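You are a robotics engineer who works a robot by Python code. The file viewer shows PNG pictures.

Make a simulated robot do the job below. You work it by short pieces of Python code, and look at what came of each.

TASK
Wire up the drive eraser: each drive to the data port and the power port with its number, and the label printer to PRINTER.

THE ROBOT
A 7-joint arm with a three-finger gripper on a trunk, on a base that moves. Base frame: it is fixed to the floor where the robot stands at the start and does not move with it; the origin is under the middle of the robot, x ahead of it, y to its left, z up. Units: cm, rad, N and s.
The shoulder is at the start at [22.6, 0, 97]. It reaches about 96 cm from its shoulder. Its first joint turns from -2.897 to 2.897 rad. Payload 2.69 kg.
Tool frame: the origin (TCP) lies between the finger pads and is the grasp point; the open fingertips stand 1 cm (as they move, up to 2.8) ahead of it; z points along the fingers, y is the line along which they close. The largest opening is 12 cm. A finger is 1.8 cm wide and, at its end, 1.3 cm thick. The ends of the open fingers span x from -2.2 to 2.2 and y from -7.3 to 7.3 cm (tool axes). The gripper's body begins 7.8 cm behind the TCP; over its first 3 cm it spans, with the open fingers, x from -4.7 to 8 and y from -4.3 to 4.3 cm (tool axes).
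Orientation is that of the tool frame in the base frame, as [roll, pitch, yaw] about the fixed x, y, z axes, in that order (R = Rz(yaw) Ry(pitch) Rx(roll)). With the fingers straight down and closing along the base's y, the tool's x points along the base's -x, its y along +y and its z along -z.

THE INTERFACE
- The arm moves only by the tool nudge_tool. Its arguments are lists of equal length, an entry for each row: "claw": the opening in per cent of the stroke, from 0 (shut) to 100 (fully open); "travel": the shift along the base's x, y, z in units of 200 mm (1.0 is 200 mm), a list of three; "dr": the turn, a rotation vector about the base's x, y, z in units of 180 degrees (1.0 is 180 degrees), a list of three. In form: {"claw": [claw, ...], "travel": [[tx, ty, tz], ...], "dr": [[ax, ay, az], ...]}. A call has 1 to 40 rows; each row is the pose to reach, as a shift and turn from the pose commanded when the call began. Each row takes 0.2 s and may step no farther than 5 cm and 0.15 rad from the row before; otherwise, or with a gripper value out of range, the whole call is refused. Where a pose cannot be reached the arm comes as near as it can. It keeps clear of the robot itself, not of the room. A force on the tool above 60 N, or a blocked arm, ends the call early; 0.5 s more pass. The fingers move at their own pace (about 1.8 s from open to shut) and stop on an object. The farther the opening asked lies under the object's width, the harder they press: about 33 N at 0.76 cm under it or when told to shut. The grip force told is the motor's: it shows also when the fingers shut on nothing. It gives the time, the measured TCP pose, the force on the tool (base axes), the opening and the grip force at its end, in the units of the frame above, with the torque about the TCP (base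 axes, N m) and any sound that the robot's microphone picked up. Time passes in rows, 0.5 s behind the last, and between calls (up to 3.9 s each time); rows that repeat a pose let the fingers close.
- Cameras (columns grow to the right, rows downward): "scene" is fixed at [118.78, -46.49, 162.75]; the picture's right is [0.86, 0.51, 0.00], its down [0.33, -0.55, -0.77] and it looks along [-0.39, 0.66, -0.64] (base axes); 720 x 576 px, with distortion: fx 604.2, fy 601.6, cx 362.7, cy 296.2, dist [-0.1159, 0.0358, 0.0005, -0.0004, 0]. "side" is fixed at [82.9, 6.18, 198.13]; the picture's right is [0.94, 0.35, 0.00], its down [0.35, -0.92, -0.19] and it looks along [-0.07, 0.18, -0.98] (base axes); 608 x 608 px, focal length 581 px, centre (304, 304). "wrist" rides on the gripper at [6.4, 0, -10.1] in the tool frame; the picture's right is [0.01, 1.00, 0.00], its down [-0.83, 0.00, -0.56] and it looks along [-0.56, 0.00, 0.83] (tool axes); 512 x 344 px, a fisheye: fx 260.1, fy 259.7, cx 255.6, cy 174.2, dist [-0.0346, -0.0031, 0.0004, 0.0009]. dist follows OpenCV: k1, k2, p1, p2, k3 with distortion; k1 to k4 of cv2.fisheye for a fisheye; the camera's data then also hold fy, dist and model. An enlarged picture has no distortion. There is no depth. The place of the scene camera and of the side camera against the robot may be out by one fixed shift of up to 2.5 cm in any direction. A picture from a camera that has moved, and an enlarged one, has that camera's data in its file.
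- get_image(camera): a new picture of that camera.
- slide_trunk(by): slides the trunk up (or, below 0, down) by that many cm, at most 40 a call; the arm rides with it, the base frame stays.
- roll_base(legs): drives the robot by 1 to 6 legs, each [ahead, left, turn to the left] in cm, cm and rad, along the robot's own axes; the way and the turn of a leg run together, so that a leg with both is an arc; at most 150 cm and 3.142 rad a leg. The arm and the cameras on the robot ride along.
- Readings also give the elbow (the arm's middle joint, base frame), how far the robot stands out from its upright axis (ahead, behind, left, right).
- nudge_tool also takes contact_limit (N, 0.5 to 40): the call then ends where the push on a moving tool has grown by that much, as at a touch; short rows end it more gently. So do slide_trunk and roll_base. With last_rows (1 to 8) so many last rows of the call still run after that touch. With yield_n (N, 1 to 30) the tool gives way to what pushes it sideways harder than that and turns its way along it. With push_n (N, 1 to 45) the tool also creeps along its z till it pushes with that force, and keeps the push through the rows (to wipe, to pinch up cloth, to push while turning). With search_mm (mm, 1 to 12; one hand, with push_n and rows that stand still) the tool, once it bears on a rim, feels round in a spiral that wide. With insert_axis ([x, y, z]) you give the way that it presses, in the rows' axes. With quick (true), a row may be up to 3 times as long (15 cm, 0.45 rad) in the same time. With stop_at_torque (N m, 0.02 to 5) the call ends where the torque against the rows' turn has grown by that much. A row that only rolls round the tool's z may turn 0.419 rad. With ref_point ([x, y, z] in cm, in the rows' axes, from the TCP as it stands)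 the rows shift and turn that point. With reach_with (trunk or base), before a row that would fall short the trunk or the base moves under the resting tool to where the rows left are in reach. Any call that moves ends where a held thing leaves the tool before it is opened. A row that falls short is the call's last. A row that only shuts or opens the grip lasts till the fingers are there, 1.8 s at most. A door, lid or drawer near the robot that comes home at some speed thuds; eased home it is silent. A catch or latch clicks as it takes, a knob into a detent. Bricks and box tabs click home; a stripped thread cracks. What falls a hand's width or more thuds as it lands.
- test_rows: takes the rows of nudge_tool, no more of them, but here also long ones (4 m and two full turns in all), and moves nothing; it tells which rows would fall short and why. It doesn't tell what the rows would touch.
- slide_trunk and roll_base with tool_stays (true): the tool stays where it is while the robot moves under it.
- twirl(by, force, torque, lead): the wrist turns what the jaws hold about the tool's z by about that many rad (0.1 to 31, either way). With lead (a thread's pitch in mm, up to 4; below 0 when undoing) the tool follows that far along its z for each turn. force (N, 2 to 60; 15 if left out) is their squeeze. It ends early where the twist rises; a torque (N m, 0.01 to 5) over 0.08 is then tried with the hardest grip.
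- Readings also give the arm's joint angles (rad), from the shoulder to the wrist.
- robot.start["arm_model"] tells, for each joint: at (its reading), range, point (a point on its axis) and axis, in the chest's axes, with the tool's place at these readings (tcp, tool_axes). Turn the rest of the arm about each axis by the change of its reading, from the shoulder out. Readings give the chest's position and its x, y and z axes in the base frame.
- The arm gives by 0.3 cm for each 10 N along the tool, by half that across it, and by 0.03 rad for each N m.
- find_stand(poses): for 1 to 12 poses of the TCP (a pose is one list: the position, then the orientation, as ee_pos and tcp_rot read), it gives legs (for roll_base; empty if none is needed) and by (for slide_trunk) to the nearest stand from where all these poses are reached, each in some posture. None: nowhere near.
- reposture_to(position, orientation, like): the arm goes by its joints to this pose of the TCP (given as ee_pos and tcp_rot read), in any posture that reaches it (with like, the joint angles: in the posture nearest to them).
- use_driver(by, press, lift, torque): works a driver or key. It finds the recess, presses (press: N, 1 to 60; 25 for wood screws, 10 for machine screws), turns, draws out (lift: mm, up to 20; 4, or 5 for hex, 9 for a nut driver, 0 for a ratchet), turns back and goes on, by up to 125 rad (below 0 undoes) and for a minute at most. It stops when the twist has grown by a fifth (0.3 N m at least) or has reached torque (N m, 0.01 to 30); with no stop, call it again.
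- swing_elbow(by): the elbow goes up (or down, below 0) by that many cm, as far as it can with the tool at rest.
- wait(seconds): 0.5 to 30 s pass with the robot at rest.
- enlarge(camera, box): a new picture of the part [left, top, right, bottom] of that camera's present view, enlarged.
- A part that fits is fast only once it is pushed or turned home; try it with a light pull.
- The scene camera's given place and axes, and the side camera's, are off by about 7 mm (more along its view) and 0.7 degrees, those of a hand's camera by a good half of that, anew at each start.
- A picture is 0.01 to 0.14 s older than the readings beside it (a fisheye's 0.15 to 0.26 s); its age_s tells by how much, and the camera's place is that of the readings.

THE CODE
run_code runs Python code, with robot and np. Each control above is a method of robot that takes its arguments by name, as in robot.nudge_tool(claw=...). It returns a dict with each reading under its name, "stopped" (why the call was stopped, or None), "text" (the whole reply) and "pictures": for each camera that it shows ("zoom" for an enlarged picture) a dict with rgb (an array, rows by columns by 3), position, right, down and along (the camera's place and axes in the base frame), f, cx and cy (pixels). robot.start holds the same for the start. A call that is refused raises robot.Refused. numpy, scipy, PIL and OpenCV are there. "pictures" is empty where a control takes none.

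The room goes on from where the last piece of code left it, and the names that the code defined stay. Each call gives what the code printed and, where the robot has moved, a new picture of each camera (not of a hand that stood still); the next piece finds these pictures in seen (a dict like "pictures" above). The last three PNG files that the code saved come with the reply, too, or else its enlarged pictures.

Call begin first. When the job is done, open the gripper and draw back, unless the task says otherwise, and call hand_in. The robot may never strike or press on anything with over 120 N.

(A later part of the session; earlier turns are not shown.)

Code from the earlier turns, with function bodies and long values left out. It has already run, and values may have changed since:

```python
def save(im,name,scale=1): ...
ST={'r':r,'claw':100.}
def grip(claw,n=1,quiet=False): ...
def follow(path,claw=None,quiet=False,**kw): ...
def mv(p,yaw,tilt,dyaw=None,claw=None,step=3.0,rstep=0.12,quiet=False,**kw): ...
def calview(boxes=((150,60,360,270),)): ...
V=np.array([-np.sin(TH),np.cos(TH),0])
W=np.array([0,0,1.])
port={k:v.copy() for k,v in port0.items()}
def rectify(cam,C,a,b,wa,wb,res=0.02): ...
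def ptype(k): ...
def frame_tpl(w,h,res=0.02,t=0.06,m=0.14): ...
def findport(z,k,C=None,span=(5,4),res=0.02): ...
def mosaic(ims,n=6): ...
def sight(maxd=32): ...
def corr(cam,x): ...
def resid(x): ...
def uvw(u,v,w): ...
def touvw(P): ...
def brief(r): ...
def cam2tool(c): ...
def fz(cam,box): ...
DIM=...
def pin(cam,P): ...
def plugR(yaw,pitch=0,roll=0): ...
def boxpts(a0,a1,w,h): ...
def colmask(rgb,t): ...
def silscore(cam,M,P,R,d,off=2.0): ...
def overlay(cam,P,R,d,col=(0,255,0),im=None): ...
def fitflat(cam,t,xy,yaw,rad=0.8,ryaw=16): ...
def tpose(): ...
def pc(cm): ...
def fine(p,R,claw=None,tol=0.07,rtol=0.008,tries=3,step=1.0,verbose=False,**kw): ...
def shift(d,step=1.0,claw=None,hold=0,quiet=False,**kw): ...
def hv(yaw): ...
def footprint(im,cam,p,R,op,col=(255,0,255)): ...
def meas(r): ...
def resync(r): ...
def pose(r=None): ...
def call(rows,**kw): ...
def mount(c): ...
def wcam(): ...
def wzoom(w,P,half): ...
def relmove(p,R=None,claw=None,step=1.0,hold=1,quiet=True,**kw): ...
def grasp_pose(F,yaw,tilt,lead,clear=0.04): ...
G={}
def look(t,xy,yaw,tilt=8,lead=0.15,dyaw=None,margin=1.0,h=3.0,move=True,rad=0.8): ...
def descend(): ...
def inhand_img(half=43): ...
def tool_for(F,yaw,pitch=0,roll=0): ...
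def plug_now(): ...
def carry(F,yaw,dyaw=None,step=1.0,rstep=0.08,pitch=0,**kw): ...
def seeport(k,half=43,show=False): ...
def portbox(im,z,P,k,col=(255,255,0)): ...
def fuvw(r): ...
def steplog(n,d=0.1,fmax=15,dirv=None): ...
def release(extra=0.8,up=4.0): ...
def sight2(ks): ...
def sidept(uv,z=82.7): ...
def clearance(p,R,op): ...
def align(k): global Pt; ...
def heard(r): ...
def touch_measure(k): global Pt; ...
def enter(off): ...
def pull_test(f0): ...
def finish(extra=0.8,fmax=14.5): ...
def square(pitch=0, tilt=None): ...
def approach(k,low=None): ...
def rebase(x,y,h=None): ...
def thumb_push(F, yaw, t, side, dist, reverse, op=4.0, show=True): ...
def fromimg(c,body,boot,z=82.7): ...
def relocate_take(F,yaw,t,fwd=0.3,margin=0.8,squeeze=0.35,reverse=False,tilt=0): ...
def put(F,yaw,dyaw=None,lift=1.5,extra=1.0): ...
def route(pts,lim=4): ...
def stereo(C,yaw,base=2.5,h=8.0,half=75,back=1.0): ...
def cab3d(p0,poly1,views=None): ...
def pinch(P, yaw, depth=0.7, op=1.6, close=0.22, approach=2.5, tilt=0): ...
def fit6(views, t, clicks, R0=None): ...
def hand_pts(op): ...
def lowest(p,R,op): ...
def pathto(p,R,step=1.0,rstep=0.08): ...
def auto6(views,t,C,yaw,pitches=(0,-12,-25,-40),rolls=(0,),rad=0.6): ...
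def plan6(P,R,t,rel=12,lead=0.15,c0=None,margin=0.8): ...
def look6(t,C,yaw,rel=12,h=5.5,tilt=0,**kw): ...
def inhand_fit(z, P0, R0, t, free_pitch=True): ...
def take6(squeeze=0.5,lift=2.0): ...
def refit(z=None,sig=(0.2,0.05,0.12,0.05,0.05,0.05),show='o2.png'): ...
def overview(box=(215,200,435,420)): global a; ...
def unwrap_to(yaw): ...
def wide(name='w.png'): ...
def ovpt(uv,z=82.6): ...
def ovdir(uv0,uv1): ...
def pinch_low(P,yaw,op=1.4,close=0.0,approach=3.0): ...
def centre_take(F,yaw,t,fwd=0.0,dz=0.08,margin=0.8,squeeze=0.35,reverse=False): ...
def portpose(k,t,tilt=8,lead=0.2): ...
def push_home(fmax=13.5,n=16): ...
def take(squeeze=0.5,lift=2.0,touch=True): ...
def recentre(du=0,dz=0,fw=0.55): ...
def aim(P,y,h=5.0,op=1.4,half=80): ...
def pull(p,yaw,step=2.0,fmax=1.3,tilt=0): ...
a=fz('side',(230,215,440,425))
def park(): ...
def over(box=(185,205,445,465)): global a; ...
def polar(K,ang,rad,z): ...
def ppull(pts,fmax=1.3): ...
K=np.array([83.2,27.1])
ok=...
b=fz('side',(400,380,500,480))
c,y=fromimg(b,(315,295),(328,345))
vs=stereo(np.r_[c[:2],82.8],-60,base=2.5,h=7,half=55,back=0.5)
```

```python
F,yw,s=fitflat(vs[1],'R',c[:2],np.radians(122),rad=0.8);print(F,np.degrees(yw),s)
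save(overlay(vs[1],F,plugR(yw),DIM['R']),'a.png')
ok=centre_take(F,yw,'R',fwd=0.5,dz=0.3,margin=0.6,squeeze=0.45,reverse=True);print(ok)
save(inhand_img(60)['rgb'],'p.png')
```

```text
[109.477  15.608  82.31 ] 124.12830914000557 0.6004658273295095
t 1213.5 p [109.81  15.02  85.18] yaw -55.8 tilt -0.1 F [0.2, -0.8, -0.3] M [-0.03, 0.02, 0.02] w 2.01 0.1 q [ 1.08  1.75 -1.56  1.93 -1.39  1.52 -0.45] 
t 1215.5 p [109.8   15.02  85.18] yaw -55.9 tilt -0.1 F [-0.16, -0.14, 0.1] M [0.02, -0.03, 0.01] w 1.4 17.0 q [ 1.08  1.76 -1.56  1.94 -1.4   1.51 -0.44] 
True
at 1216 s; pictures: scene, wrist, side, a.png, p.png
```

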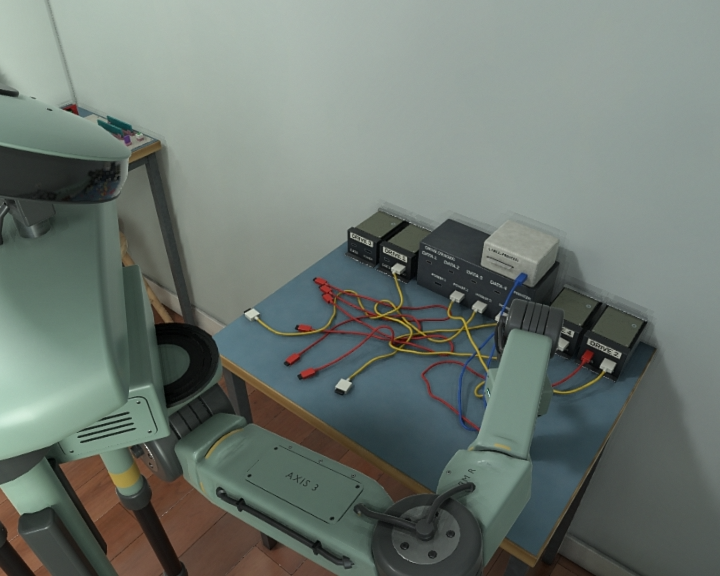

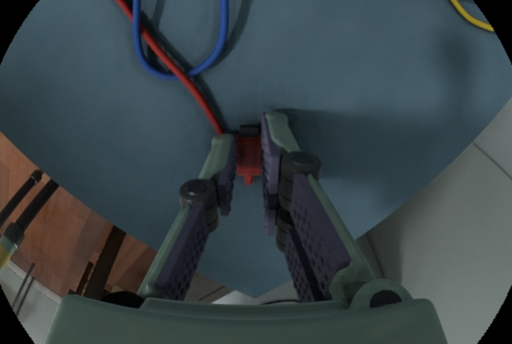

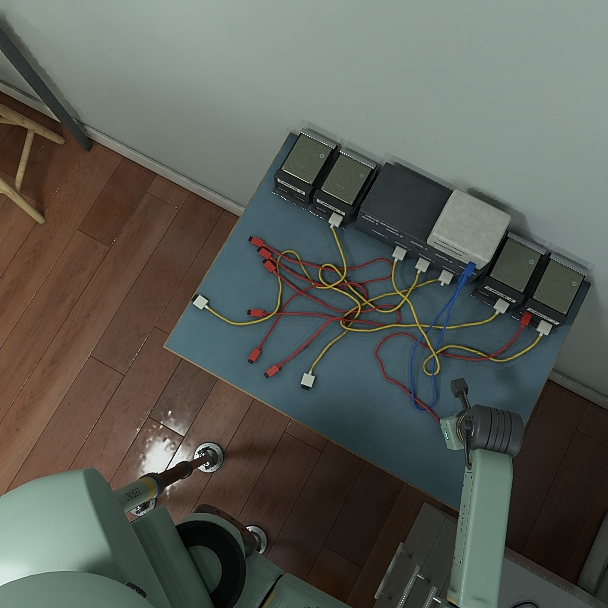

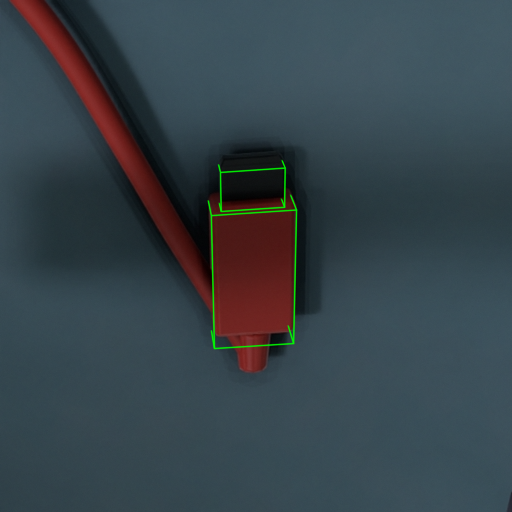

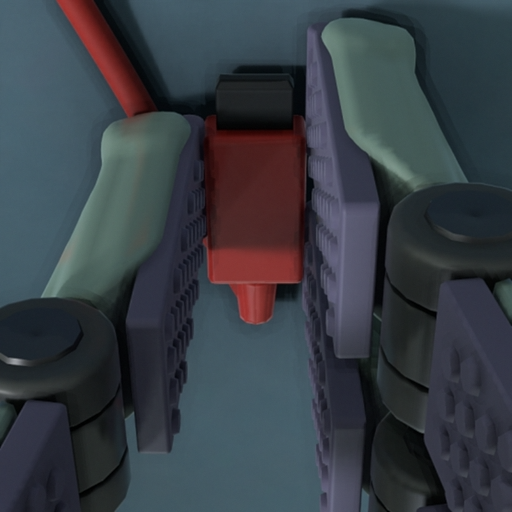

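```python
shift([0,0,1.5],step=0.4,quiet=True)
ok=ppull([([112.3,14.8,83.8],70),([114.5,13.2,83.8],10),([119,14.5,83.8],10),([124,17.5,84],20)],fmax=1.3)
b=fz('side',(330,280,540,490));save(b['rgb'],'b.png',1.2)
print(ST['r']['joint angles'])
```

```text
[112.3  14.7  84. ] [-0.25  0.1   0.12]
   [114.5  13.3  83.7] [-0.15  0.04 -0.1 ]
   [119.1  14.5  83.8] [-0.34 -0.12 -0.08]
   [123.9  17.5  83.9] [-0.02 -0.47 -0.4 ]
[0.963, 1.819, -1.672, 1.454, -1.316, 1.503, 0.993]
at 1232 s; pictures: scene, wrist, side, b.png
```

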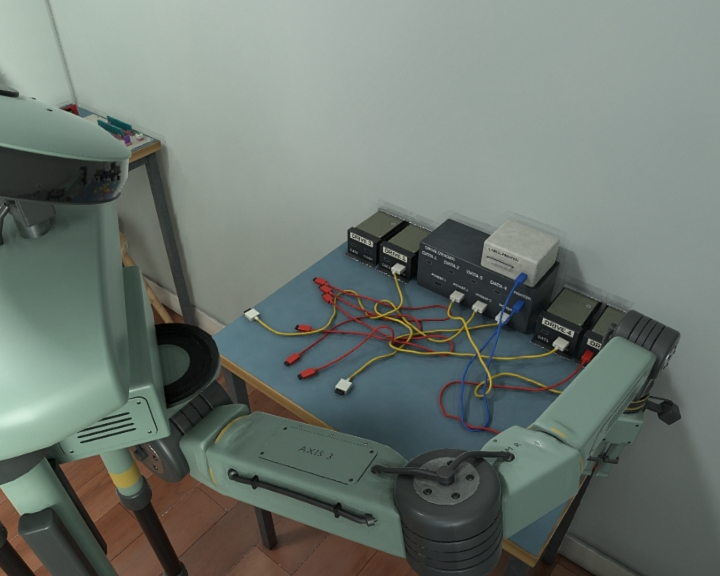

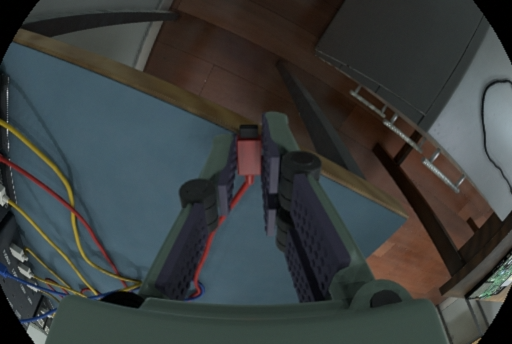

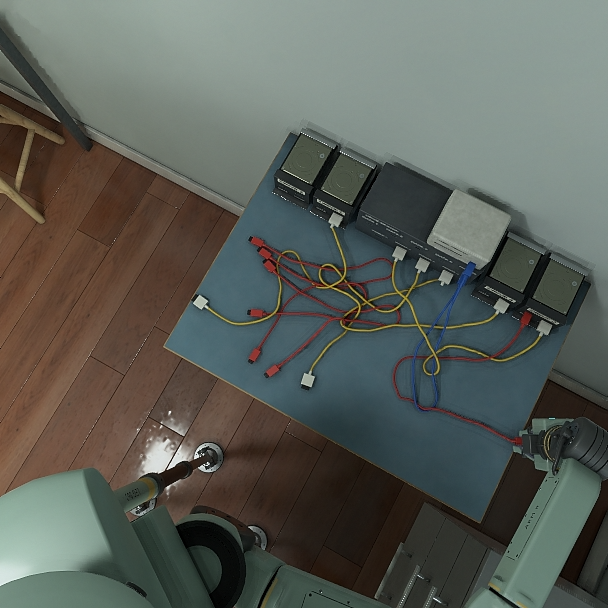

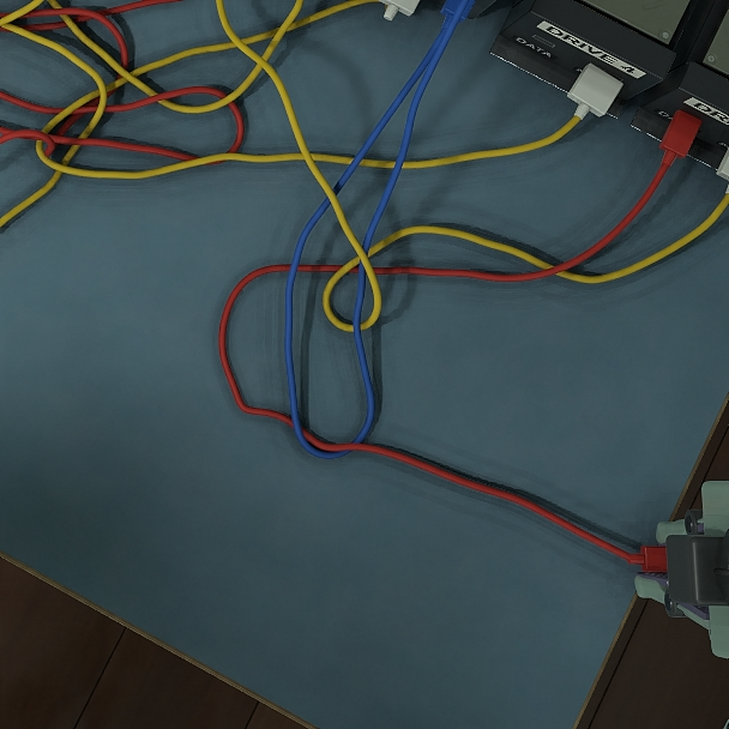

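```python
ok=ppull([([120.6,23.0,83.6],45)],fmax=1.3)
put(np.array([120.4,22.8,0]),45,lift=0.1,extra=0.8)
shift([0,0,7],quiet=True)
c,y=fromimg(a,(352/1.5,627/1.5),(362/1.5,595/1.5));print(c,y)
mv([100,12,100],-100,0,dyaw=unwrap_to(-100),quiet=True)
b=fz('side',(330,280,540,490));save(b['rgb'],'b.png',1.2)
mv([c[0],c[1]+2,96],y,0,dyaw=unwrap_to(y),quiet=True)
look('Y',c,y,tilt=3,lead=0.0,margin=0.8)
```

```text
[120.6  22.9  83.6] [-0.08  0.01 -0.39]
t 1237.6 p [119.88  22.35  85.21] yaw -134.7 tilt 0.1 F [-0.4, -0.2, -0.8] M [-0.01, 0.0, 0.01] w 1.41 16.5 q [ 0.84  1.78 -1.67  1.43 -1.35  1.51  0.65] 
t 1238.2 p [119.87  22.33  85.22] yaw -135.2 tilt -0.3 F [0.1, 1.0, -0.3] M [-0.01, -0.02, 0.0] w 1.41 16.8 q [ 0.85  1.78 -1.67  1.44 -1.36  1.5   0.66] 
[80.831 13.629 82.7  ] -87.11730739673584
plug [80.75  12.683 82.38 ] yaw -88.2 score 0.74 q [ 0.65  1.87 -1.43  2.34 -1.22  1.49  0.94]
at 1248 s; pictures: scene, wrist, side, b.png, o.png
```

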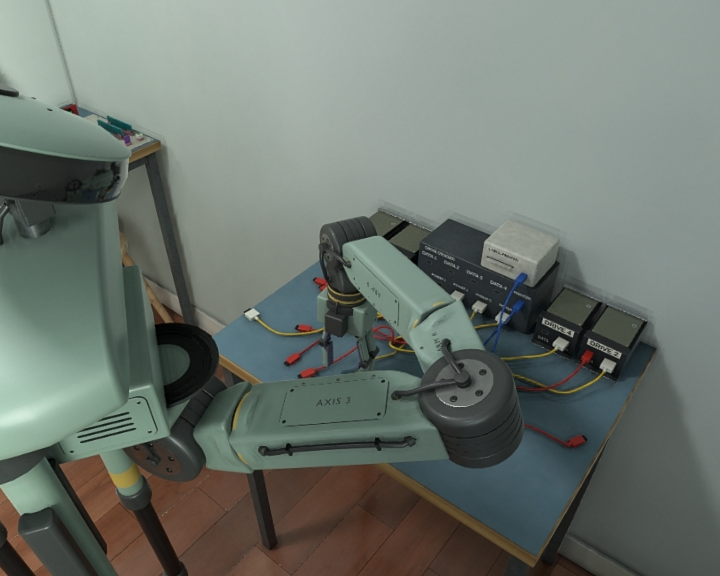

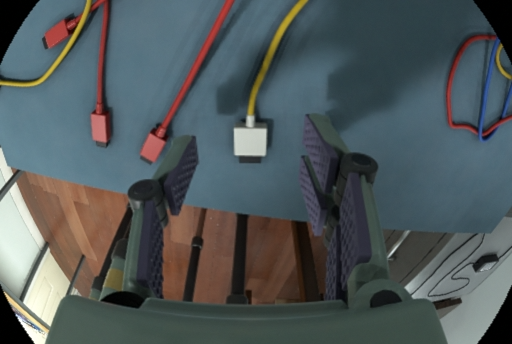

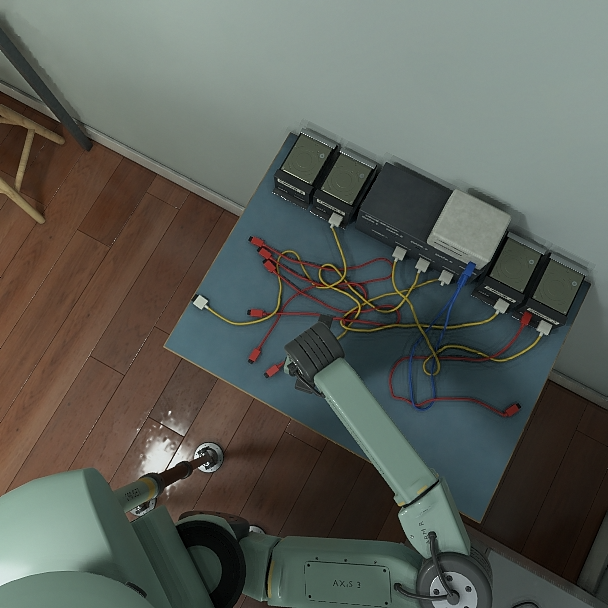

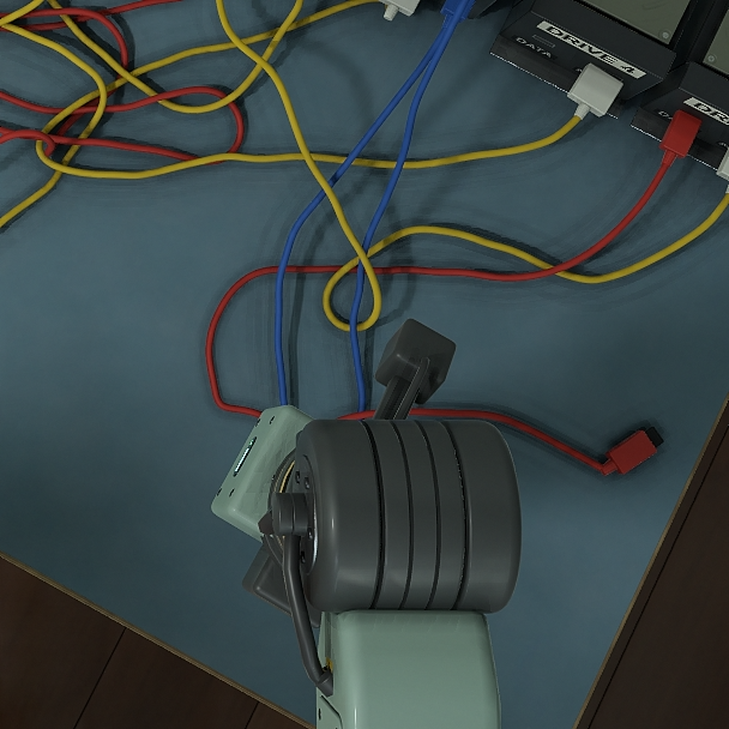

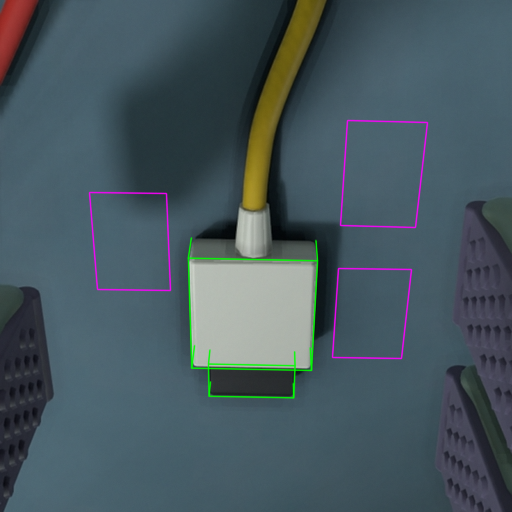

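```python
print([np.round(ovpt(q),1) for q in((505,435),(560,438),(620,428),(730,418))])
ok=take(touch=False,lift=0.8);square(0)
if ok:
    ok=ppull([([82,16.5,83.1],-90),([87.5,16,83.2],-40),([91.5,20,83.2],5),([92.0,25.2,83.2],40)],fmax=1.5)
    wide()
```

```text
[array([84.8, 25.8, 82.6]), array([87.6, 26.6, 82.6]), array([90.4, 28.2, 82.6]), array([95.6, 30.7, 82.6])]
second look [0.004 0.026 0.   ] -0.2 0.80
t 1251.9 p [80.74 14.86 85.22] yaw -88.2 tilt 3.0 F [0.8, 0.8, -0.4] M [0.02, 0.02, -0.03] w 2.94 0.0 q [ 0.63  1.85 -1.51  2.36 -1.29  1.45  0.98] 
t 1253.9 p [80.75 14.85 85.24] yaw -88.2 tilt 3.0 F [-0.21, -0.15, 0.0] M [0.01, 0.02, 0.0] w 2.25 18.7 q [ 0.63  1.85 -1.51  2.36 -1.29  1.45  0.98] 
in hand [-2.091 -0.093  2.936] yaw off -0.7 score 0.55
t 1254.6 p [80.8  14.83 85.98] yaw -88.2 tilt 3.0 F [0.3, -0.8, -0.4] M [-0.01, 0.0, 0.03] w 2.25 19.3 q [ 0.64  1.85 -1.49  2.36 -1.27  1.46  0.98] 
   [82.  16.5 83.2] [-0.08 -0.32  0.17]
   [87.5 16.  83.2] [ 0.11  0.15 -0.25]
   [91.5 20.  83.2] [ 0.31  0.03 -0.26]
   [91.9 25.1 83.1] [ 0.16 -0.06 -0.09]
at 1269 s; pictures: scene, wrist, side, o.png, w.png
```

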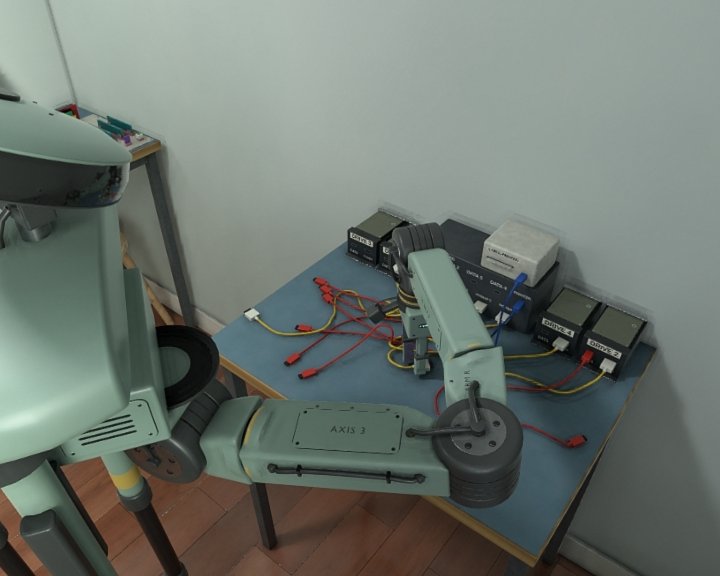

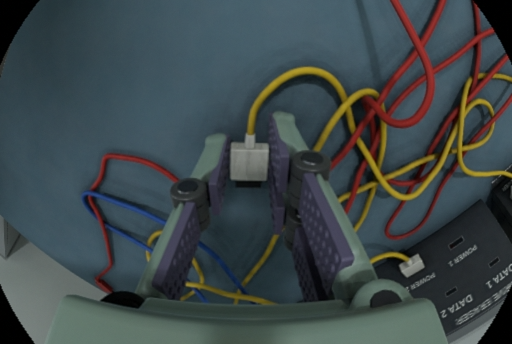

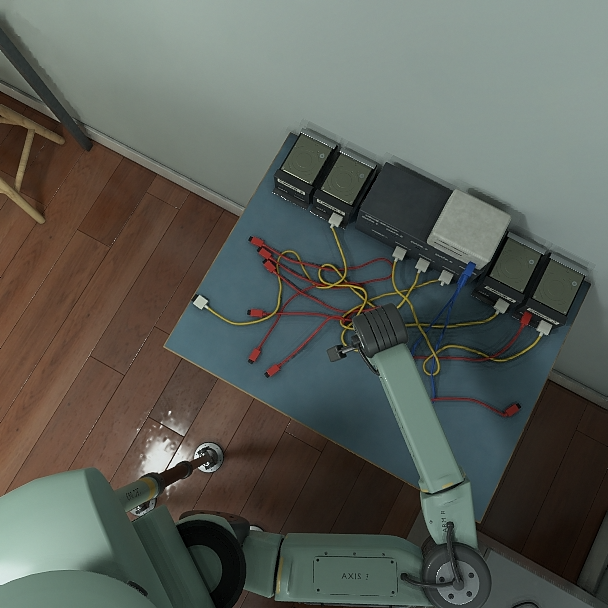

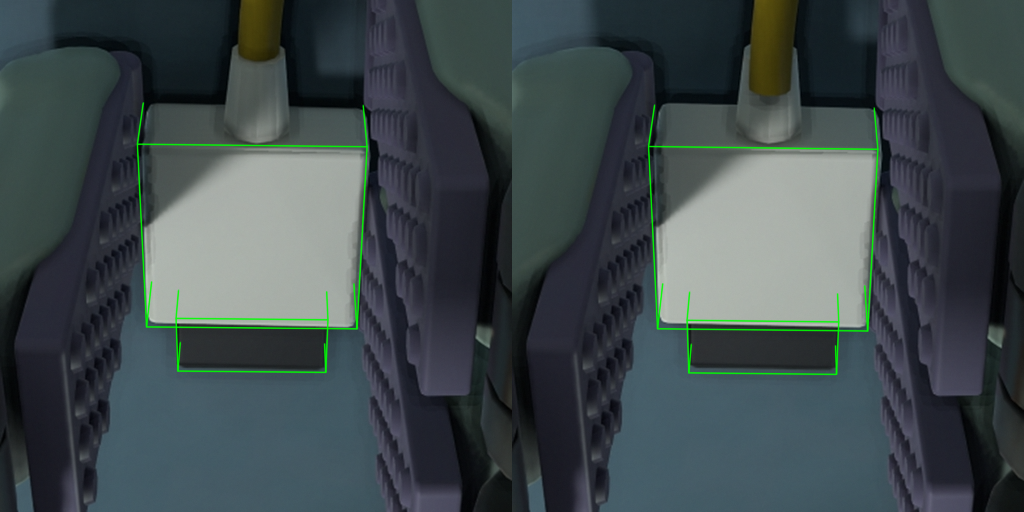

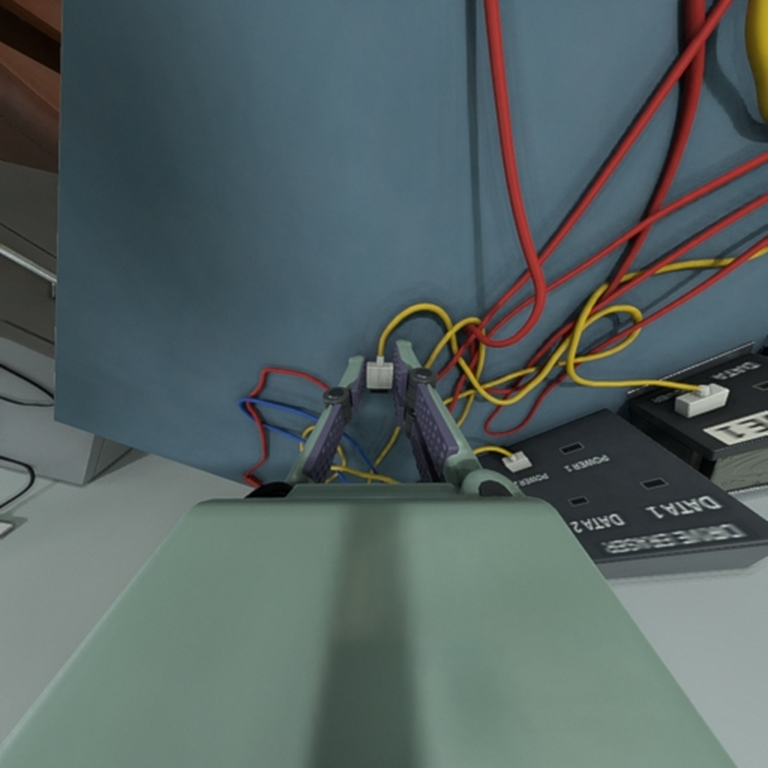

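```python
put(np.array([92.2,25.5,0]),35,lift=0.05,extra=0.7)
shift([0,0,2.5],quiet=True)
vs=stereo(np.array([89.5,26.5,82.8]),20,base=2.0,h=9,half=90,back=1.0)
```

```text
t 1269.7 p [90.4  24.29 85.2 ] yaw 35.2 tilt 2.9 F [0.3, -0.1, 0.5] M [0.01, -0.01, -0.03] w 2.25 19.3 q [ 0.64  1.67 -1.48  2.06 -1.49  1.61 -1.46] 
t 1270.2 p [90.21 24.34 85.25] yaw 35.3 tilt 2.9 F [0.9, -0.3, 0.6] M [-0.02, 0.01, 0.02] w 2.25 18.8 q [ 0.64  1.67 -1.48  2.06 -1.49  1.61 -1.46]
at 1276 s; pictures: scene, wrist, side, s.png
```

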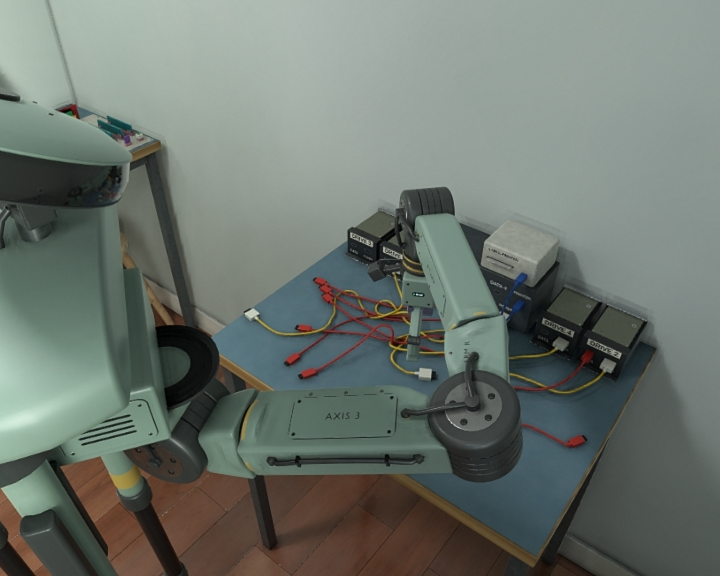

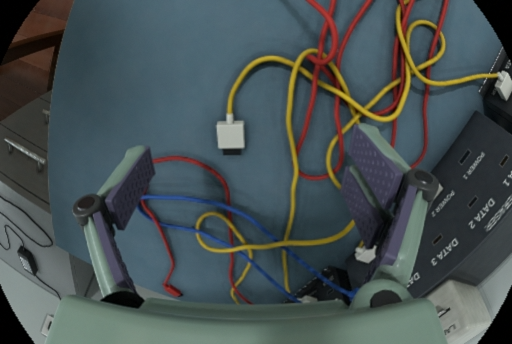

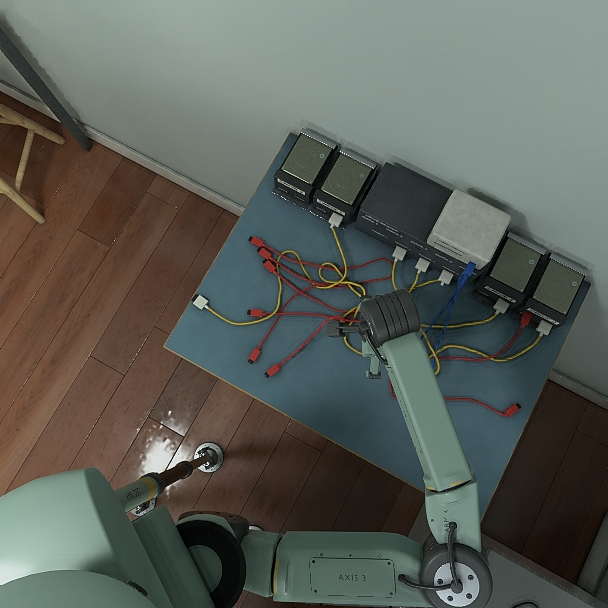

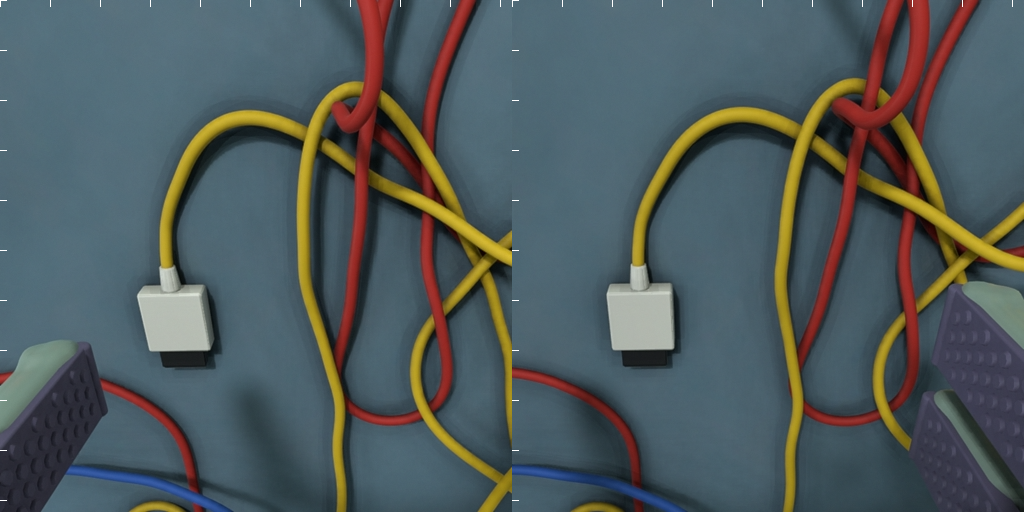

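```python
poly=[(840-512,90),(810-512,120),(792-512,170),(784-512,220),(781-512,280),(788-512,330),(797-512,400),(791-512,470),(789-512,510)]
for q in((318,120),(305,170),(303,220),(305,280),(322,335),(340,400),(340,470)):print('Y3b',q,cab3d(q,poly))
poly=[(872-512,100),(858-512,160),(848-512,215),(830-512,290),(805-512,360),(800-512,395)]
for q in((364,170),(358,240),(350,310)):print('R2b',q,cab3d(q,poly))
F,yw,s=fitflat(vs[0],'Y',np.array([91.2,24.8]),np.radians(25),rad=1.0);print(F,np.degrees(yw),s)
print(np.linalg.norm((port['d4P']-V*3)[:2]-np.array([90.4,28.5])),port['d4P']-V*3,port['P4']-V*3)
```

```text
Y3b (318, 120) [83.982 25.983 83.499]
Y3b (305, 170) [85.434 26.049 83.207]
Y3b (303, 220) [86.889 26.441 83.087]
Y3b (305, 280) [88.614 27.074 83.366]
Y3b (322, 335) [90.547 28.286 82.871]
Y3b (340, 400) [93.089 29.853 82.5  ]
Y3b (340, 470) [95.989 30.889 82.966]
R2b (364, 170) [84.738 27.636 83.694]
R2b (358, 240) [86.676 28.175 83.788]
R2b (350, 310) [89.066 28.789 83.459]
[92.966 23.727 82.38 ] 21.202761876849518 0.775556139956493
23.242104681167504 [111.367  38.53   84.869] [99.261 40.186 84.713]
at 1276 s; pictures: none, as the robot has not moved
```

```python
c=F-hv(yw)*1.1
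look('Y',c,np.degrees(yw),tilt=0,lead=-2.4,margin=0.7)
ok=take(touch=False,lift=0.5);square(0)
```

```text
plug [93.03  23.743 82.38 ] yaw 21.1 score 0.81 q [ 0.7   1.7  -1.43  1.99 -1.39  1.64 -1.33]
second look [ 0.067 -0.015  0.   ] -0.1 0.82
t 1282.4 p [93.17 23.97 84.97] yaw 21.2 tilt -0.2 F [0.3, -0.4, -0.7] M [-0.01, 0.01, 0.03] w 2.83 0.2 q [ 0.7   1.67 -1.49  2.   -1.44  1.61 -1.33] 
t 1284.2 p [93.16 23.97 84.96] yaw 21.2 tilt -0.2 F [0.3, -0.02, -0.05] M [-0.02, -0.01, 0.0] w 2.19 19.0 q [ 0.7   1.67 -1.49  2.   -1.44  1.61 -1.33] 
in hand [ 0.249 -0.054  2.598] yaw off 0.5 score 0.53
t 1284.9 p [93.2  23.79 85.51] yaw 21.2 tilt -0.2 F [-0.2, 0.4, -0.1] M [0.04, -0.02, 0.01] w 2.19 18.7 q [ 0.7   1.68 -1.48  2.   -1.43  1.61 -1.33]
at 1285 s; pictures: scene, wrist, side, o.png
```

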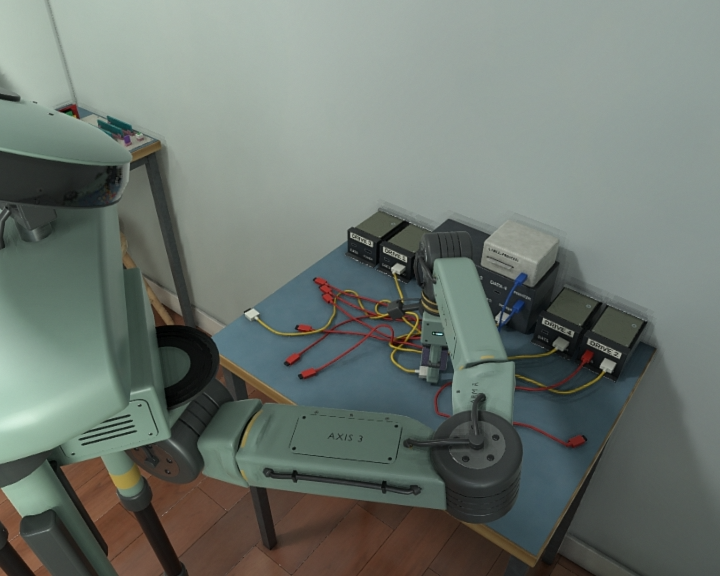

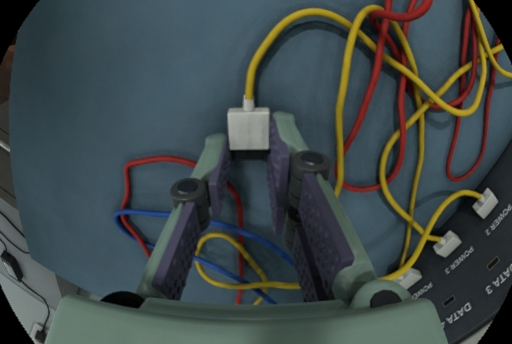

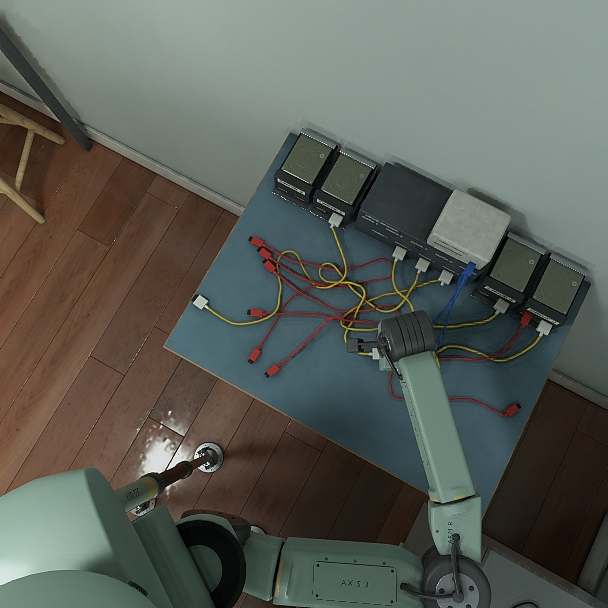

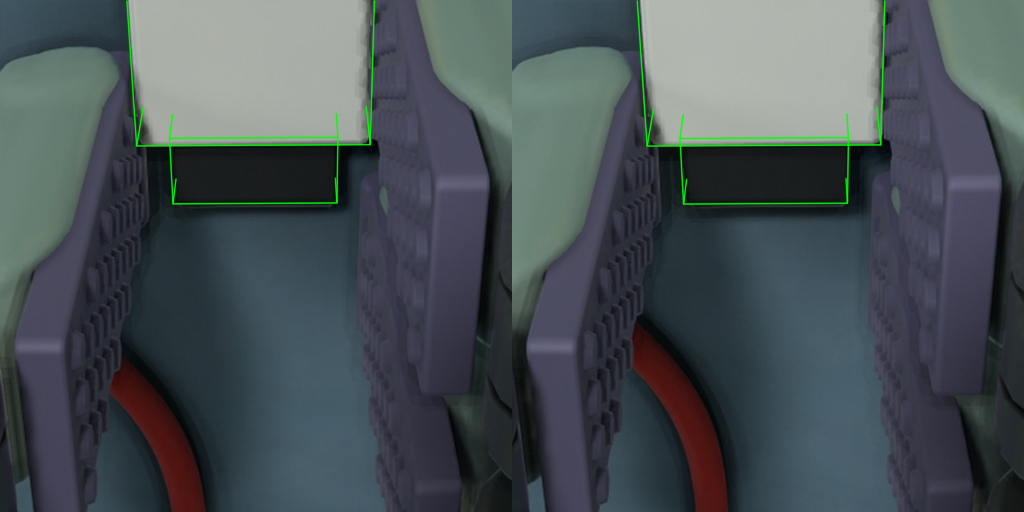

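```python
def byboot(B,yw,z=82.6,L=3.0):return (np.r_[np.array(B)+hv(np.radians(yw))[:2]*L,z],yw)
ok=ppull([byboot((88.2,19.5),-35,82.8),byboot((86.2,19.0),-78,82.7),byboot((86.0,23.0),-80,82.6)],fmax=1.5)
w=wcam();z=wzoom(w,np.array([85.5,27,83]),100);save(z['rgb'],'p.png');G['z']=z
wide()
```

```text
[90.7 17.7 82.9] [-0.06 -0.04  0.04]
   [86.7 16.1 82.8] [-0.13  0.13 -0.11]
   [86.6 20.1 82.5] [-0.05  0.09 -0.12]
at 1296 s; pictures: scene, wrist, side, p.png, w.png
```

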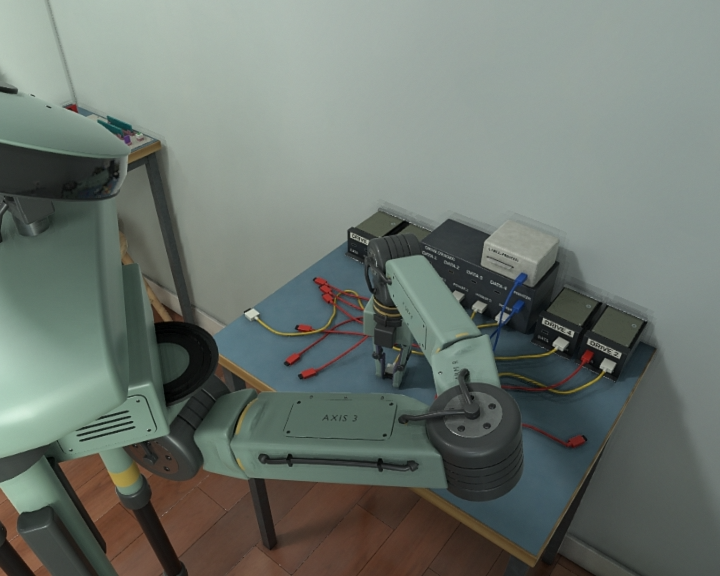

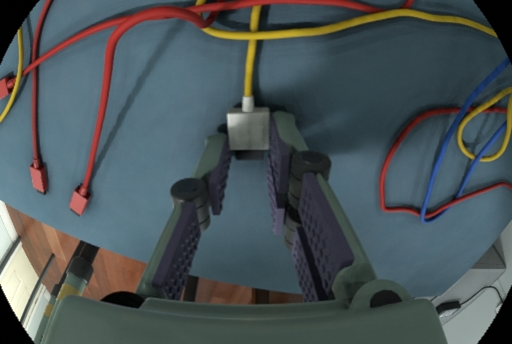

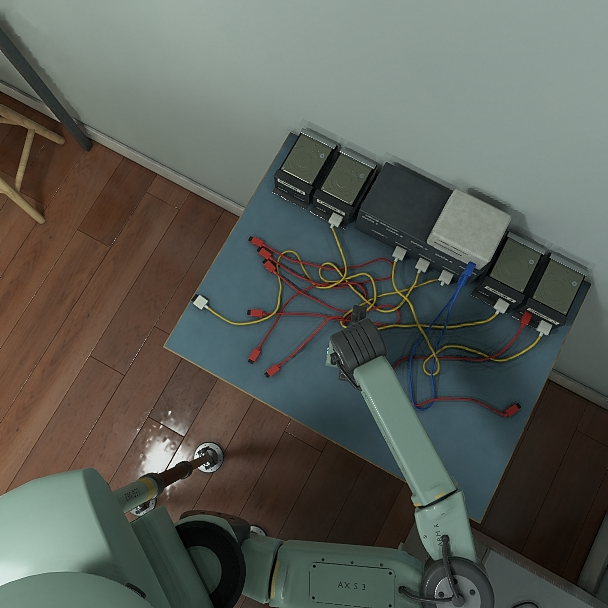

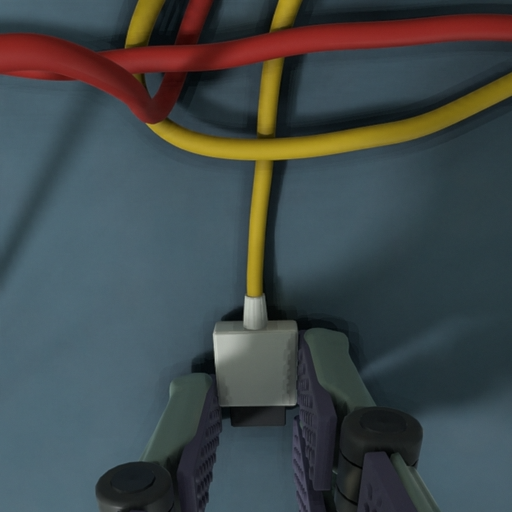

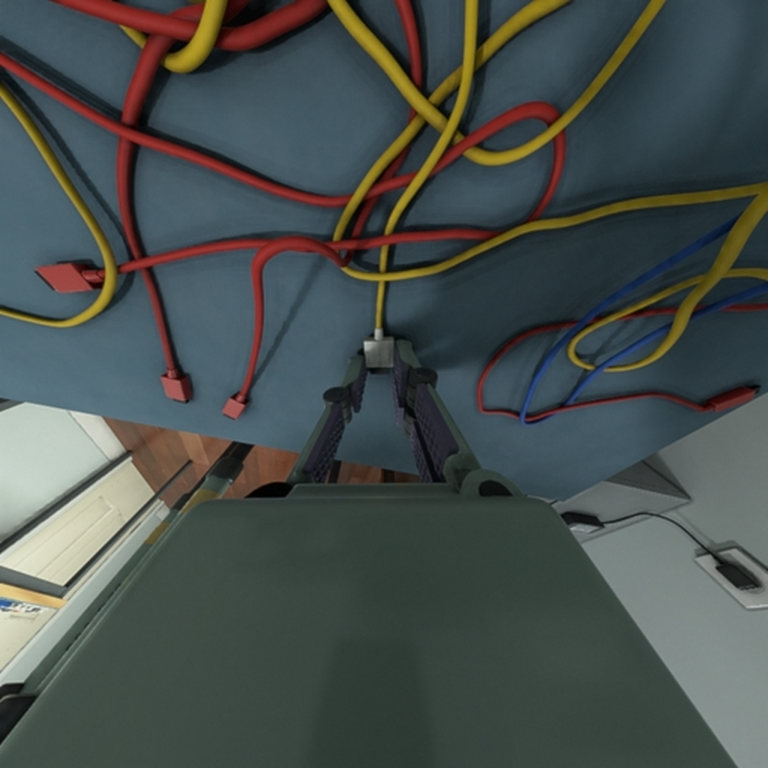

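```python
ok=ppull([byboot((85.9,24.5),-80,82.42),byboot((85.4,27.4),-80,82.42)],fmax=2.5)
w=wcam();z=wzoom(w,np.array([85.5,27,83]),70);save(z['rgb'],'p.png');G['z']=z
```

```text
t 1297.2 p [86.53 21.14 84.99] yaw -80.5 tilt 0.2 F [-0.8, 0.5, 0.3] M [0.01, 0.02, 0.01] w 2.19 18.7 q [ 0.65  1.78 -1.54  2.16 -1.38  1.48  0.64] STOP: stopped in row 3: the force on the tool changed by as much as was asked; the commanded pose now lies on the row's line, as far along as the tool got
   [86.4 21.4 82.4] [0.   0.07 0.24]
   [85.8 24.5 82.4] [ 0.26  0.08 -0.11]
at 1301 s; pictures: scene, wrist, side, p.png
```

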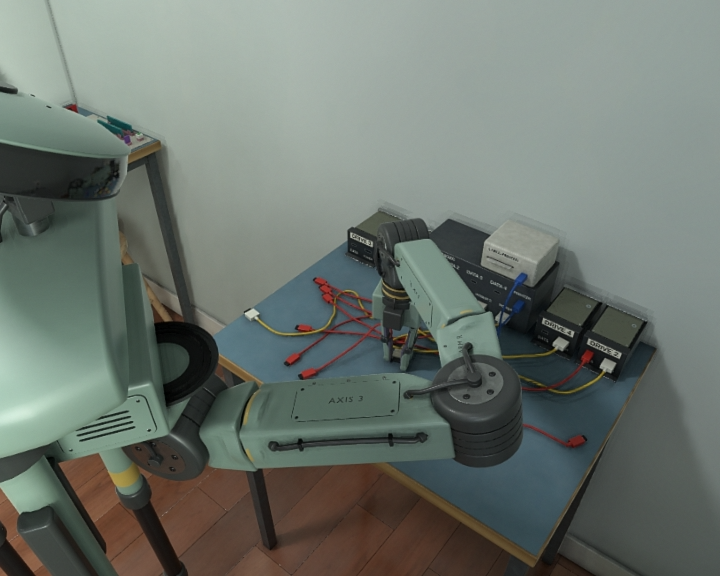

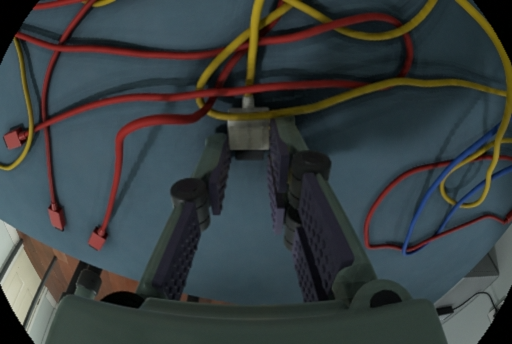

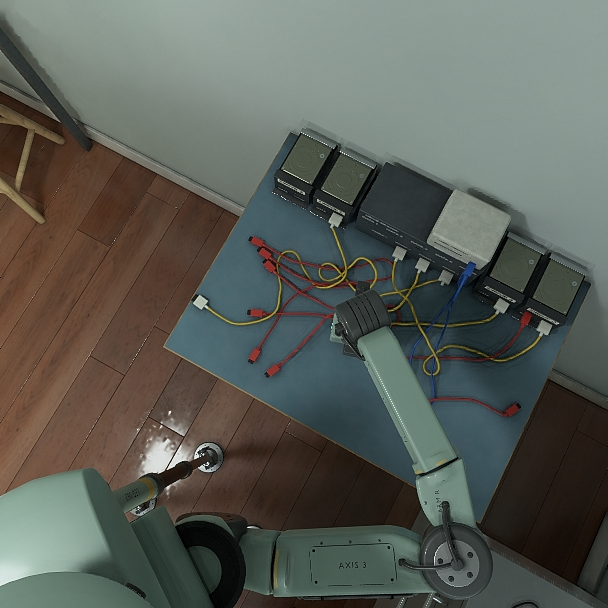

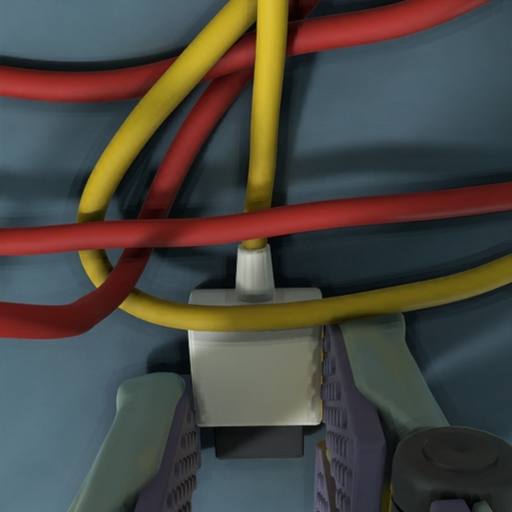

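```python
F,Rp=plug_now();h=Rp[:,0];l=Rp[:,1]
grip(pc(2.9),3,True)
shift(h*4.2+W*0.1,step=0.5,quiet=True)
grip(pc(0.3),4,True)
w=wcam();z=wzoom(w,F-h*1.0,70)
F2,yw2,s=fitflat(z,'Y',(F-h*1.1)[:2],np.arctan2(h[1],h[0]),rad=0.8);print(F,F2,np.degrees(yw2),s)
save(overlay(z,F2,plugR(yw2),DIM['Y']),'p.png');print(pose()[0])
```

```text
[85.857 24.487 82.453] [85.929 23.034 82.38 ] -92.97204349417505 0.10166168218881733
[86.663 20.128 85.189]
at 1306 s; pictures: scene, wrist, side, p.png
```

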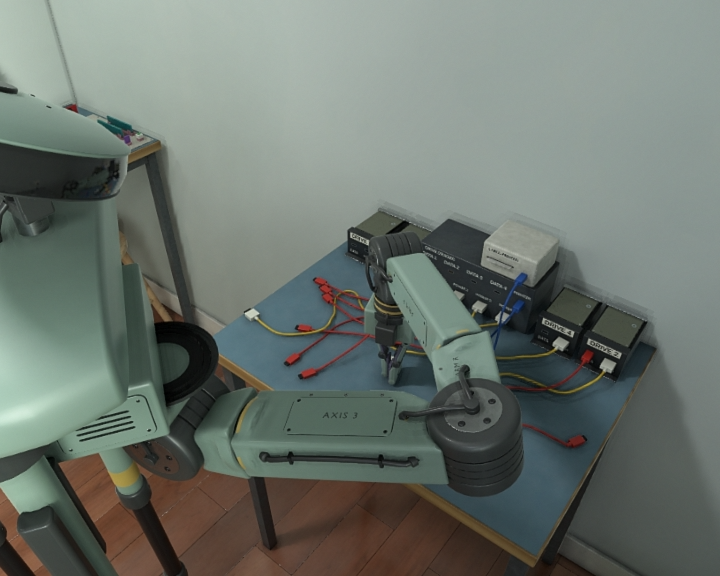

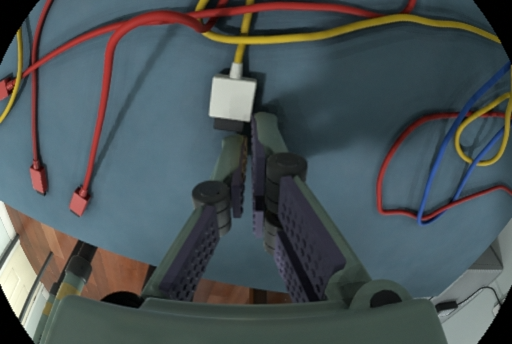

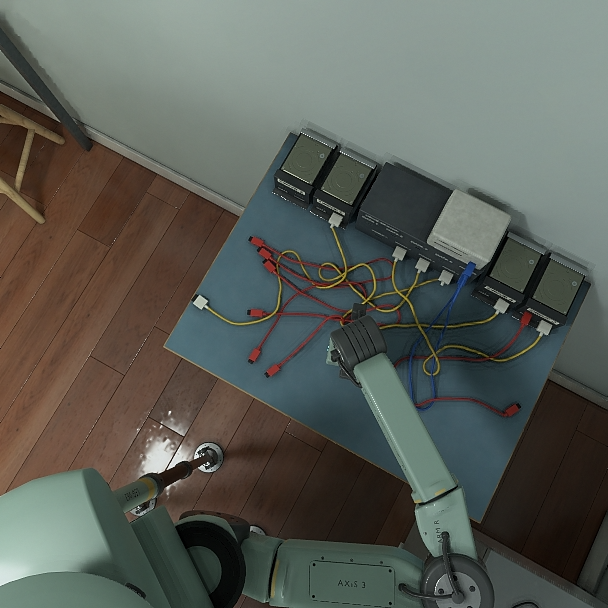

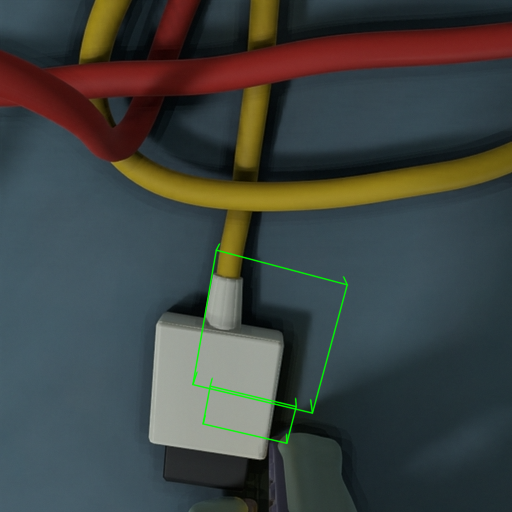

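```python
shift(h*1.0+W*0.3,quiet=True);shift([0,0,8],quiet=True)
mv([85,29,95],0,0,dyaw=unwrap_to(0),quiet=True)
vs=stereo(np.array([84.5,33.5,83.2]),90,base=2.2,h=10,half=85,back=1.0)
```

```text
at 1317 s; pictures: scene, wrist, side, s.png
```

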